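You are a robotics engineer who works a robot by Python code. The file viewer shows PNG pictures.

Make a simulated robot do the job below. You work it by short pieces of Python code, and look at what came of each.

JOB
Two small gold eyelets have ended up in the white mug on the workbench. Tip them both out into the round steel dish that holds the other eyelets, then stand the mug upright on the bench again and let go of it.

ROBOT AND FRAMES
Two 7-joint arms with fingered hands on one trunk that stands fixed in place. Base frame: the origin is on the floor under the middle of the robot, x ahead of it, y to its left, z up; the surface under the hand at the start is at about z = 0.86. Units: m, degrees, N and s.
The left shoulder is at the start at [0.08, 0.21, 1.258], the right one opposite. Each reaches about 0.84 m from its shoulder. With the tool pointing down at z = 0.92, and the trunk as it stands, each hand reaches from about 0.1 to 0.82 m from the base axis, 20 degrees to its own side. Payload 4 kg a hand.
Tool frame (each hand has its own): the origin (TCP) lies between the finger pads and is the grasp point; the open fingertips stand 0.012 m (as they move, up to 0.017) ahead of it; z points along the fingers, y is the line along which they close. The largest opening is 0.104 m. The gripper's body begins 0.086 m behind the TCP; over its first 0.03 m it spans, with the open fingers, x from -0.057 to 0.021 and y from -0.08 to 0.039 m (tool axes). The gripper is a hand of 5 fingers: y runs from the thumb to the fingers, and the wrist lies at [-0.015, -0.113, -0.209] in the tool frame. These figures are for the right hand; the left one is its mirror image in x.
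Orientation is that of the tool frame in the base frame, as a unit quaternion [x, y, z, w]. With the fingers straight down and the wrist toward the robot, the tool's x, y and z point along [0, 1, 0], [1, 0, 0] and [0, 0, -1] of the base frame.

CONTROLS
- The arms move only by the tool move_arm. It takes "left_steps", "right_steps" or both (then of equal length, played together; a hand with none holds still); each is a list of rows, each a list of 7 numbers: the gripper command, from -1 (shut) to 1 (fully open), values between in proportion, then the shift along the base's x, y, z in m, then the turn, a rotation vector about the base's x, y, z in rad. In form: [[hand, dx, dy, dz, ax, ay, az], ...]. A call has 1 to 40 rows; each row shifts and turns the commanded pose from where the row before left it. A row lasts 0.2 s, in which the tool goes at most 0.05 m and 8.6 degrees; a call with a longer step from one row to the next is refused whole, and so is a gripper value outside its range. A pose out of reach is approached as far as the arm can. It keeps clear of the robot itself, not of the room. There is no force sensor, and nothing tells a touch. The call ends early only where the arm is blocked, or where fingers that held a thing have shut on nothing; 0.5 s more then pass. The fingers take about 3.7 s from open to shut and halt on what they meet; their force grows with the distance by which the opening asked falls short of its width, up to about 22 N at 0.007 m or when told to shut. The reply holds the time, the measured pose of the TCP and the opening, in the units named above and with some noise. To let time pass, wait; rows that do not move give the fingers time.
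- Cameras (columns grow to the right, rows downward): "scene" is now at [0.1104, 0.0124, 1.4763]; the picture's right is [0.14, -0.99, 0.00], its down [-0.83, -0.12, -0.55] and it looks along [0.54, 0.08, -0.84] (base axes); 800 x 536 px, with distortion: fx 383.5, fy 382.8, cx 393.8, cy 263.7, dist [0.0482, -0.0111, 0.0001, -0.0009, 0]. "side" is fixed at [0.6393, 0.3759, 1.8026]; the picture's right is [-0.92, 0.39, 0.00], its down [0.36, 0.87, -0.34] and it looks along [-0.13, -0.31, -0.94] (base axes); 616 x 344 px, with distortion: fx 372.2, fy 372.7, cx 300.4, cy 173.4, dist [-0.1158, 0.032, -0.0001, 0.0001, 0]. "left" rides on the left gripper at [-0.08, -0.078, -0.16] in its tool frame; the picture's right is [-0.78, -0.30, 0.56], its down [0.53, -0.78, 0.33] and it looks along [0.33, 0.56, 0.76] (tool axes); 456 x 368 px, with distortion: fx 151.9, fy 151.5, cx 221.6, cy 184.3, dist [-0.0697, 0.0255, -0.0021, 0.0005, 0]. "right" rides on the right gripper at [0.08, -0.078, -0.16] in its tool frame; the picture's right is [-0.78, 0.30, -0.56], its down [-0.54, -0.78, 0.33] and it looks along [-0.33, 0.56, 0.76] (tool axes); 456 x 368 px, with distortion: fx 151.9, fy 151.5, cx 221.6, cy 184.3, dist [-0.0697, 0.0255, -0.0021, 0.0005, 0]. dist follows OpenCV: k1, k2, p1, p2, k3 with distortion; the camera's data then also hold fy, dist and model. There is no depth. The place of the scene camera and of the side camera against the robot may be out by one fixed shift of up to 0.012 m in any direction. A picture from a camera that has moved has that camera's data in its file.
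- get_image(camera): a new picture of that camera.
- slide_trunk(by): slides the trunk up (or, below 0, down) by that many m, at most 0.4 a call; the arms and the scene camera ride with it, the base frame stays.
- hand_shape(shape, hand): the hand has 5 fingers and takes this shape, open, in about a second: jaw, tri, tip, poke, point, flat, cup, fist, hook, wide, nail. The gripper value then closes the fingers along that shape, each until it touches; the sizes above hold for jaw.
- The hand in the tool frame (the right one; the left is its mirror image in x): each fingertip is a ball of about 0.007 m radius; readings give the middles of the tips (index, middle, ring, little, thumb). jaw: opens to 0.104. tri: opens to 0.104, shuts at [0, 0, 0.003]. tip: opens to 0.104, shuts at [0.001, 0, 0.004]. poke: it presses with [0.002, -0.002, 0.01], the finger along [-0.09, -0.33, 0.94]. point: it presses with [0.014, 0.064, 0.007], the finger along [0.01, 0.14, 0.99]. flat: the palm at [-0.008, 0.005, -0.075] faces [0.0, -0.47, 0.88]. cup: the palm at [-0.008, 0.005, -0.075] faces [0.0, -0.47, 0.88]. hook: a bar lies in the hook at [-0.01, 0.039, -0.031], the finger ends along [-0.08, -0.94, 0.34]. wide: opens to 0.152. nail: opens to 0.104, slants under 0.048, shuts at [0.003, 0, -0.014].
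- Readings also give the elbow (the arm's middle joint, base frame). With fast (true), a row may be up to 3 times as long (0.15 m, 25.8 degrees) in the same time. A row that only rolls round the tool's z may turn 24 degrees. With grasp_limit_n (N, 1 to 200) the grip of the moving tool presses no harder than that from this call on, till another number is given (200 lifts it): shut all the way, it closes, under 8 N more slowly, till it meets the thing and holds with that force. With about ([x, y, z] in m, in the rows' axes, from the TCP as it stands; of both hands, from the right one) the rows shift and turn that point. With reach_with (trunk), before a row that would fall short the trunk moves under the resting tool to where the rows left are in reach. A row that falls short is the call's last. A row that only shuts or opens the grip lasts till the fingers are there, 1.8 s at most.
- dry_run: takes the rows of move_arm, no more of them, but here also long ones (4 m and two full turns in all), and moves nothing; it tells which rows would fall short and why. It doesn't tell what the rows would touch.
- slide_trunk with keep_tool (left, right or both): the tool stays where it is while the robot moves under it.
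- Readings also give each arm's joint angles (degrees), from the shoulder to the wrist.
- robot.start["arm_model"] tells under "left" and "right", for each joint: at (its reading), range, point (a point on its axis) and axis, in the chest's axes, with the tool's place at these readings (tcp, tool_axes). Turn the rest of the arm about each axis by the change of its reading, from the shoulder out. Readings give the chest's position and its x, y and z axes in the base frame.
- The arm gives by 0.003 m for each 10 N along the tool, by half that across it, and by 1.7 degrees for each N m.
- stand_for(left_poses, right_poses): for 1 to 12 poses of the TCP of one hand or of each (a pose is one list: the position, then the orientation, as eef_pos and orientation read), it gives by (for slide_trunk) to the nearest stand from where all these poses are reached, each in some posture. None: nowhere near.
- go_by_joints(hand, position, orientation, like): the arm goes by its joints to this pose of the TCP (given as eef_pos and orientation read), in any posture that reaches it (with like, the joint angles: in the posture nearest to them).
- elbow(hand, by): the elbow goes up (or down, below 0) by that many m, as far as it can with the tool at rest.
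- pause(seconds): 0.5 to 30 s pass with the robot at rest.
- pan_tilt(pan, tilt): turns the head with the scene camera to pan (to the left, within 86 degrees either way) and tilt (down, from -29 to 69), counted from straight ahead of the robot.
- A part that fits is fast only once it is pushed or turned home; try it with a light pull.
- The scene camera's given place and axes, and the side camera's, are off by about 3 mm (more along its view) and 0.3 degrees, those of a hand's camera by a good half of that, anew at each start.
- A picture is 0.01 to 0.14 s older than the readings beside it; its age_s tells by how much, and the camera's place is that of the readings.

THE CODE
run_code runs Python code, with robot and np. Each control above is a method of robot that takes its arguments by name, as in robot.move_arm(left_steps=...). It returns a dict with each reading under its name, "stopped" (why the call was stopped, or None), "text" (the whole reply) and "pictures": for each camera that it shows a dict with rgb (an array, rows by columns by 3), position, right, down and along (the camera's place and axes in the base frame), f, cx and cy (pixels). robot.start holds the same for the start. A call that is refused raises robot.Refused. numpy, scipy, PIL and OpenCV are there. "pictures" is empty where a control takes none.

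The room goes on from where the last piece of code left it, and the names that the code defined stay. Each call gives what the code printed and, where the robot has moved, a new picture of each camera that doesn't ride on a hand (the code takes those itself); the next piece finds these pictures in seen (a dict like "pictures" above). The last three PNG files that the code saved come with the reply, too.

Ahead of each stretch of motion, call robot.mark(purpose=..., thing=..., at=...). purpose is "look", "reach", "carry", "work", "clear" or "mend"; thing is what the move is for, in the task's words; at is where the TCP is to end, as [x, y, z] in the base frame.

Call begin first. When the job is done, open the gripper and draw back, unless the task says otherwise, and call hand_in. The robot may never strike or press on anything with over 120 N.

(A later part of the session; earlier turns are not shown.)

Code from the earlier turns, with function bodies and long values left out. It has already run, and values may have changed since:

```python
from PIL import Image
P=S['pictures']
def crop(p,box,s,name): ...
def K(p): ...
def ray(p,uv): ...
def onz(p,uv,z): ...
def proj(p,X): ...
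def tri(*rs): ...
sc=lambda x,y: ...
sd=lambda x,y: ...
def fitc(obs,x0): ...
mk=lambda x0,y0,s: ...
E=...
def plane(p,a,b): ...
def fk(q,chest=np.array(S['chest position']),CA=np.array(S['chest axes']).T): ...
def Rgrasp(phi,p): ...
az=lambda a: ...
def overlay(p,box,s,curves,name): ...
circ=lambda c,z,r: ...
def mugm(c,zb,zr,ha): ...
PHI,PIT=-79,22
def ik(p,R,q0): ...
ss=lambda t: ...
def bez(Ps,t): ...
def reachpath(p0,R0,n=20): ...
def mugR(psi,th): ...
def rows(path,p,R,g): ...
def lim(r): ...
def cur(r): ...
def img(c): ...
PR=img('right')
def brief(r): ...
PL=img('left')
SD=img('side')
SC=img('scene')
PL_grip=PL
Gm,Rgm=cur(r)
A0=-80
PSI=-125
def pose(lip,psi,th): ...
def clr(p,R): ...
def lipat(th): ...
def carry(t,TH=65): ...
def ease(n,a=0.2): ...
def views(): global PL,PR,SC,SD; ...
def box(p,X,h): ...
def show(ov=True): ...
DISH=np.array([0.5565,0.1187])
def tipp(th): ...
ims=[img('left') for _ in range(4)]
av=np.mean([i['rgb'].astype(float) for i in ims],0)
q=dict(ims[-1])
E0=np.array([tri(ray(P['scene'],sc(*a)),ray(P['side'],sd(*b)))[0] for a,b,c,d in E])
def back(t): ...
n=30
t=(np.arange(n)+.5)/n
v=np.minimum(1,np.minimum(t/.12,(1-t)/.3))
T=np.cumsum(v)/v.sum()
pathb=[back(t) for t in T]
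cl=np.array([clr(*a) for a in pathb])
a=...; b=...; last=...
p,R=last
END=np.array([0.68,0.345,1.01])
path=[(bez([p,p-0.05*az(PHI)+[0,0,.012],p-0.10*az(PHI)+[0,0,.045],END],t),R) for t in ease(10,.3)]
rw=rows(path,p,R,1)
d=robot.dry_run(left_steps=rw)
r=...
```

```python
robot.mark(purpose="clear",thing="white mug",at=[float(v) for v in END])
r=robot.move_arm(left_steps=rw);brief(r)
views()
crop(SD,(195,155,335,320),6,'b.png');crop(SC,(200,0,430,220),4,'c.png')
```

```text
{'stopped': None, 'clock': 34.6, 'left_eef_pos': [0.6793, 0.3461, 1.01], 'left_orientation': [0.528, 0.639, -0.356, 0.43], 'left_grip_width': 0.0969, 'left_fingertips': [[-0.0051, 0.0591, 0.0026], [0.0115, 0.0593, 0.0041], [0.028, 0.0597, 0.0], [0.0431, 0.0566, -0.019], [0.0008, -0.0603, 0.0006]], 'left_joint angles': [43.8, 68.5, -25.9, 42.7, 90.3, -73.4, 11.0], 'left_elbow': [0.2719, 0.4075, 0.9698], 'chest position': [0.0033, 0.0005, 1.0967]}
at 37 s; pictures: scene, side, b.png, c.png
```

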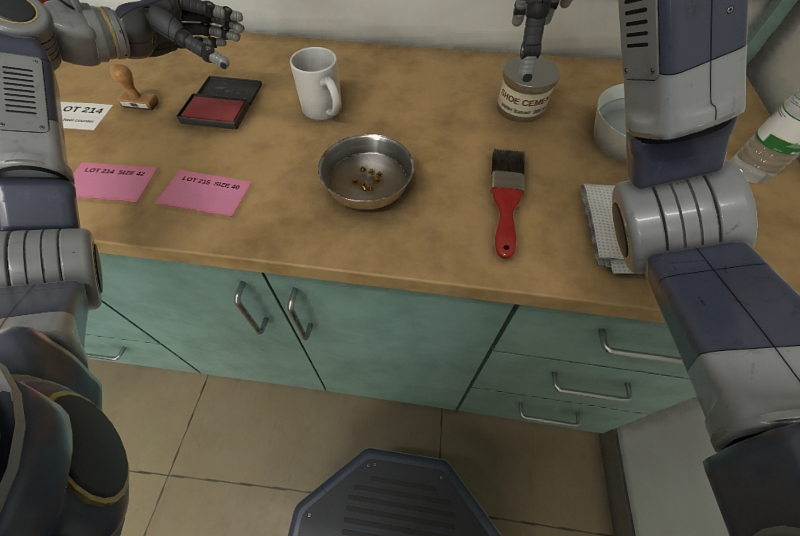

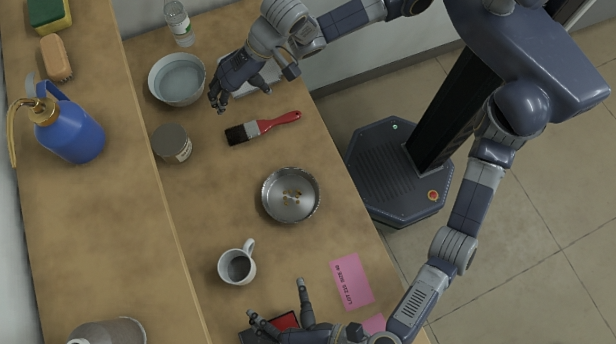

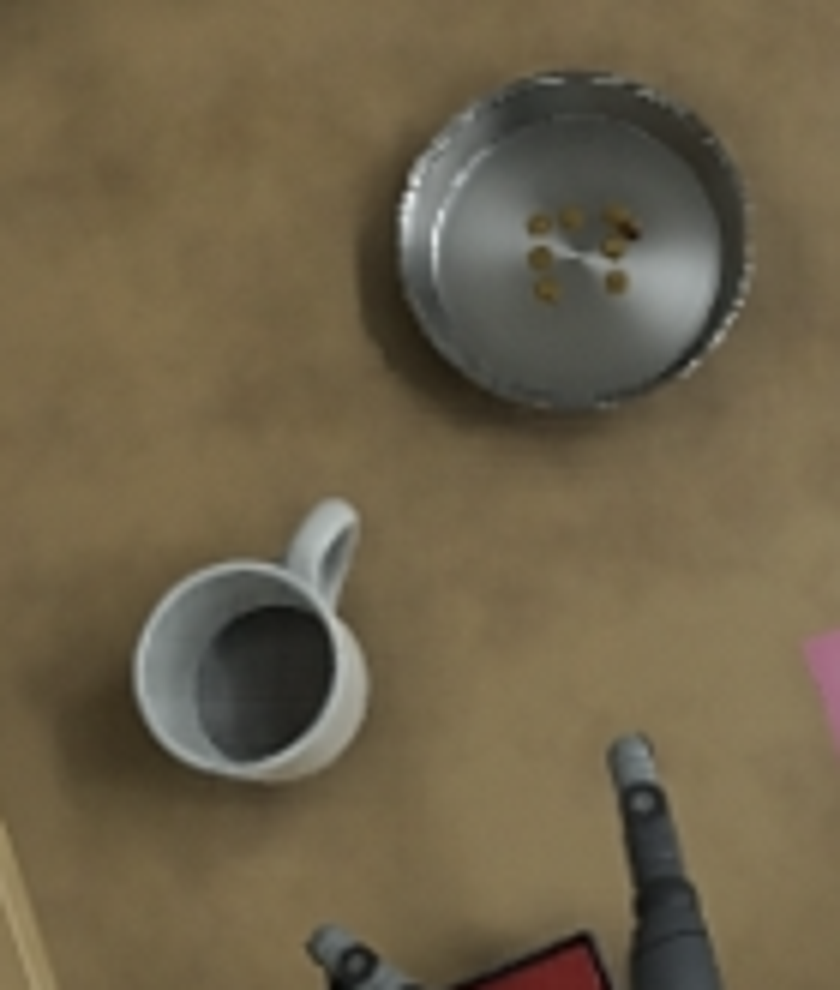

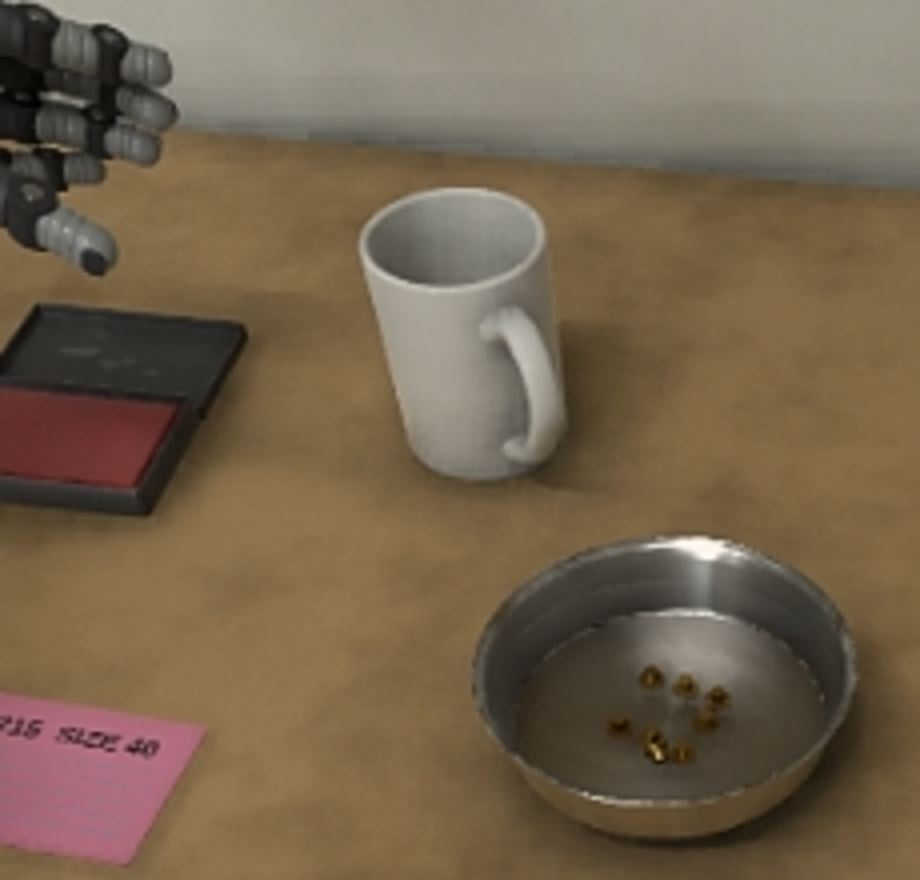

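Request:
hand_in()

```text
Handed in.
```

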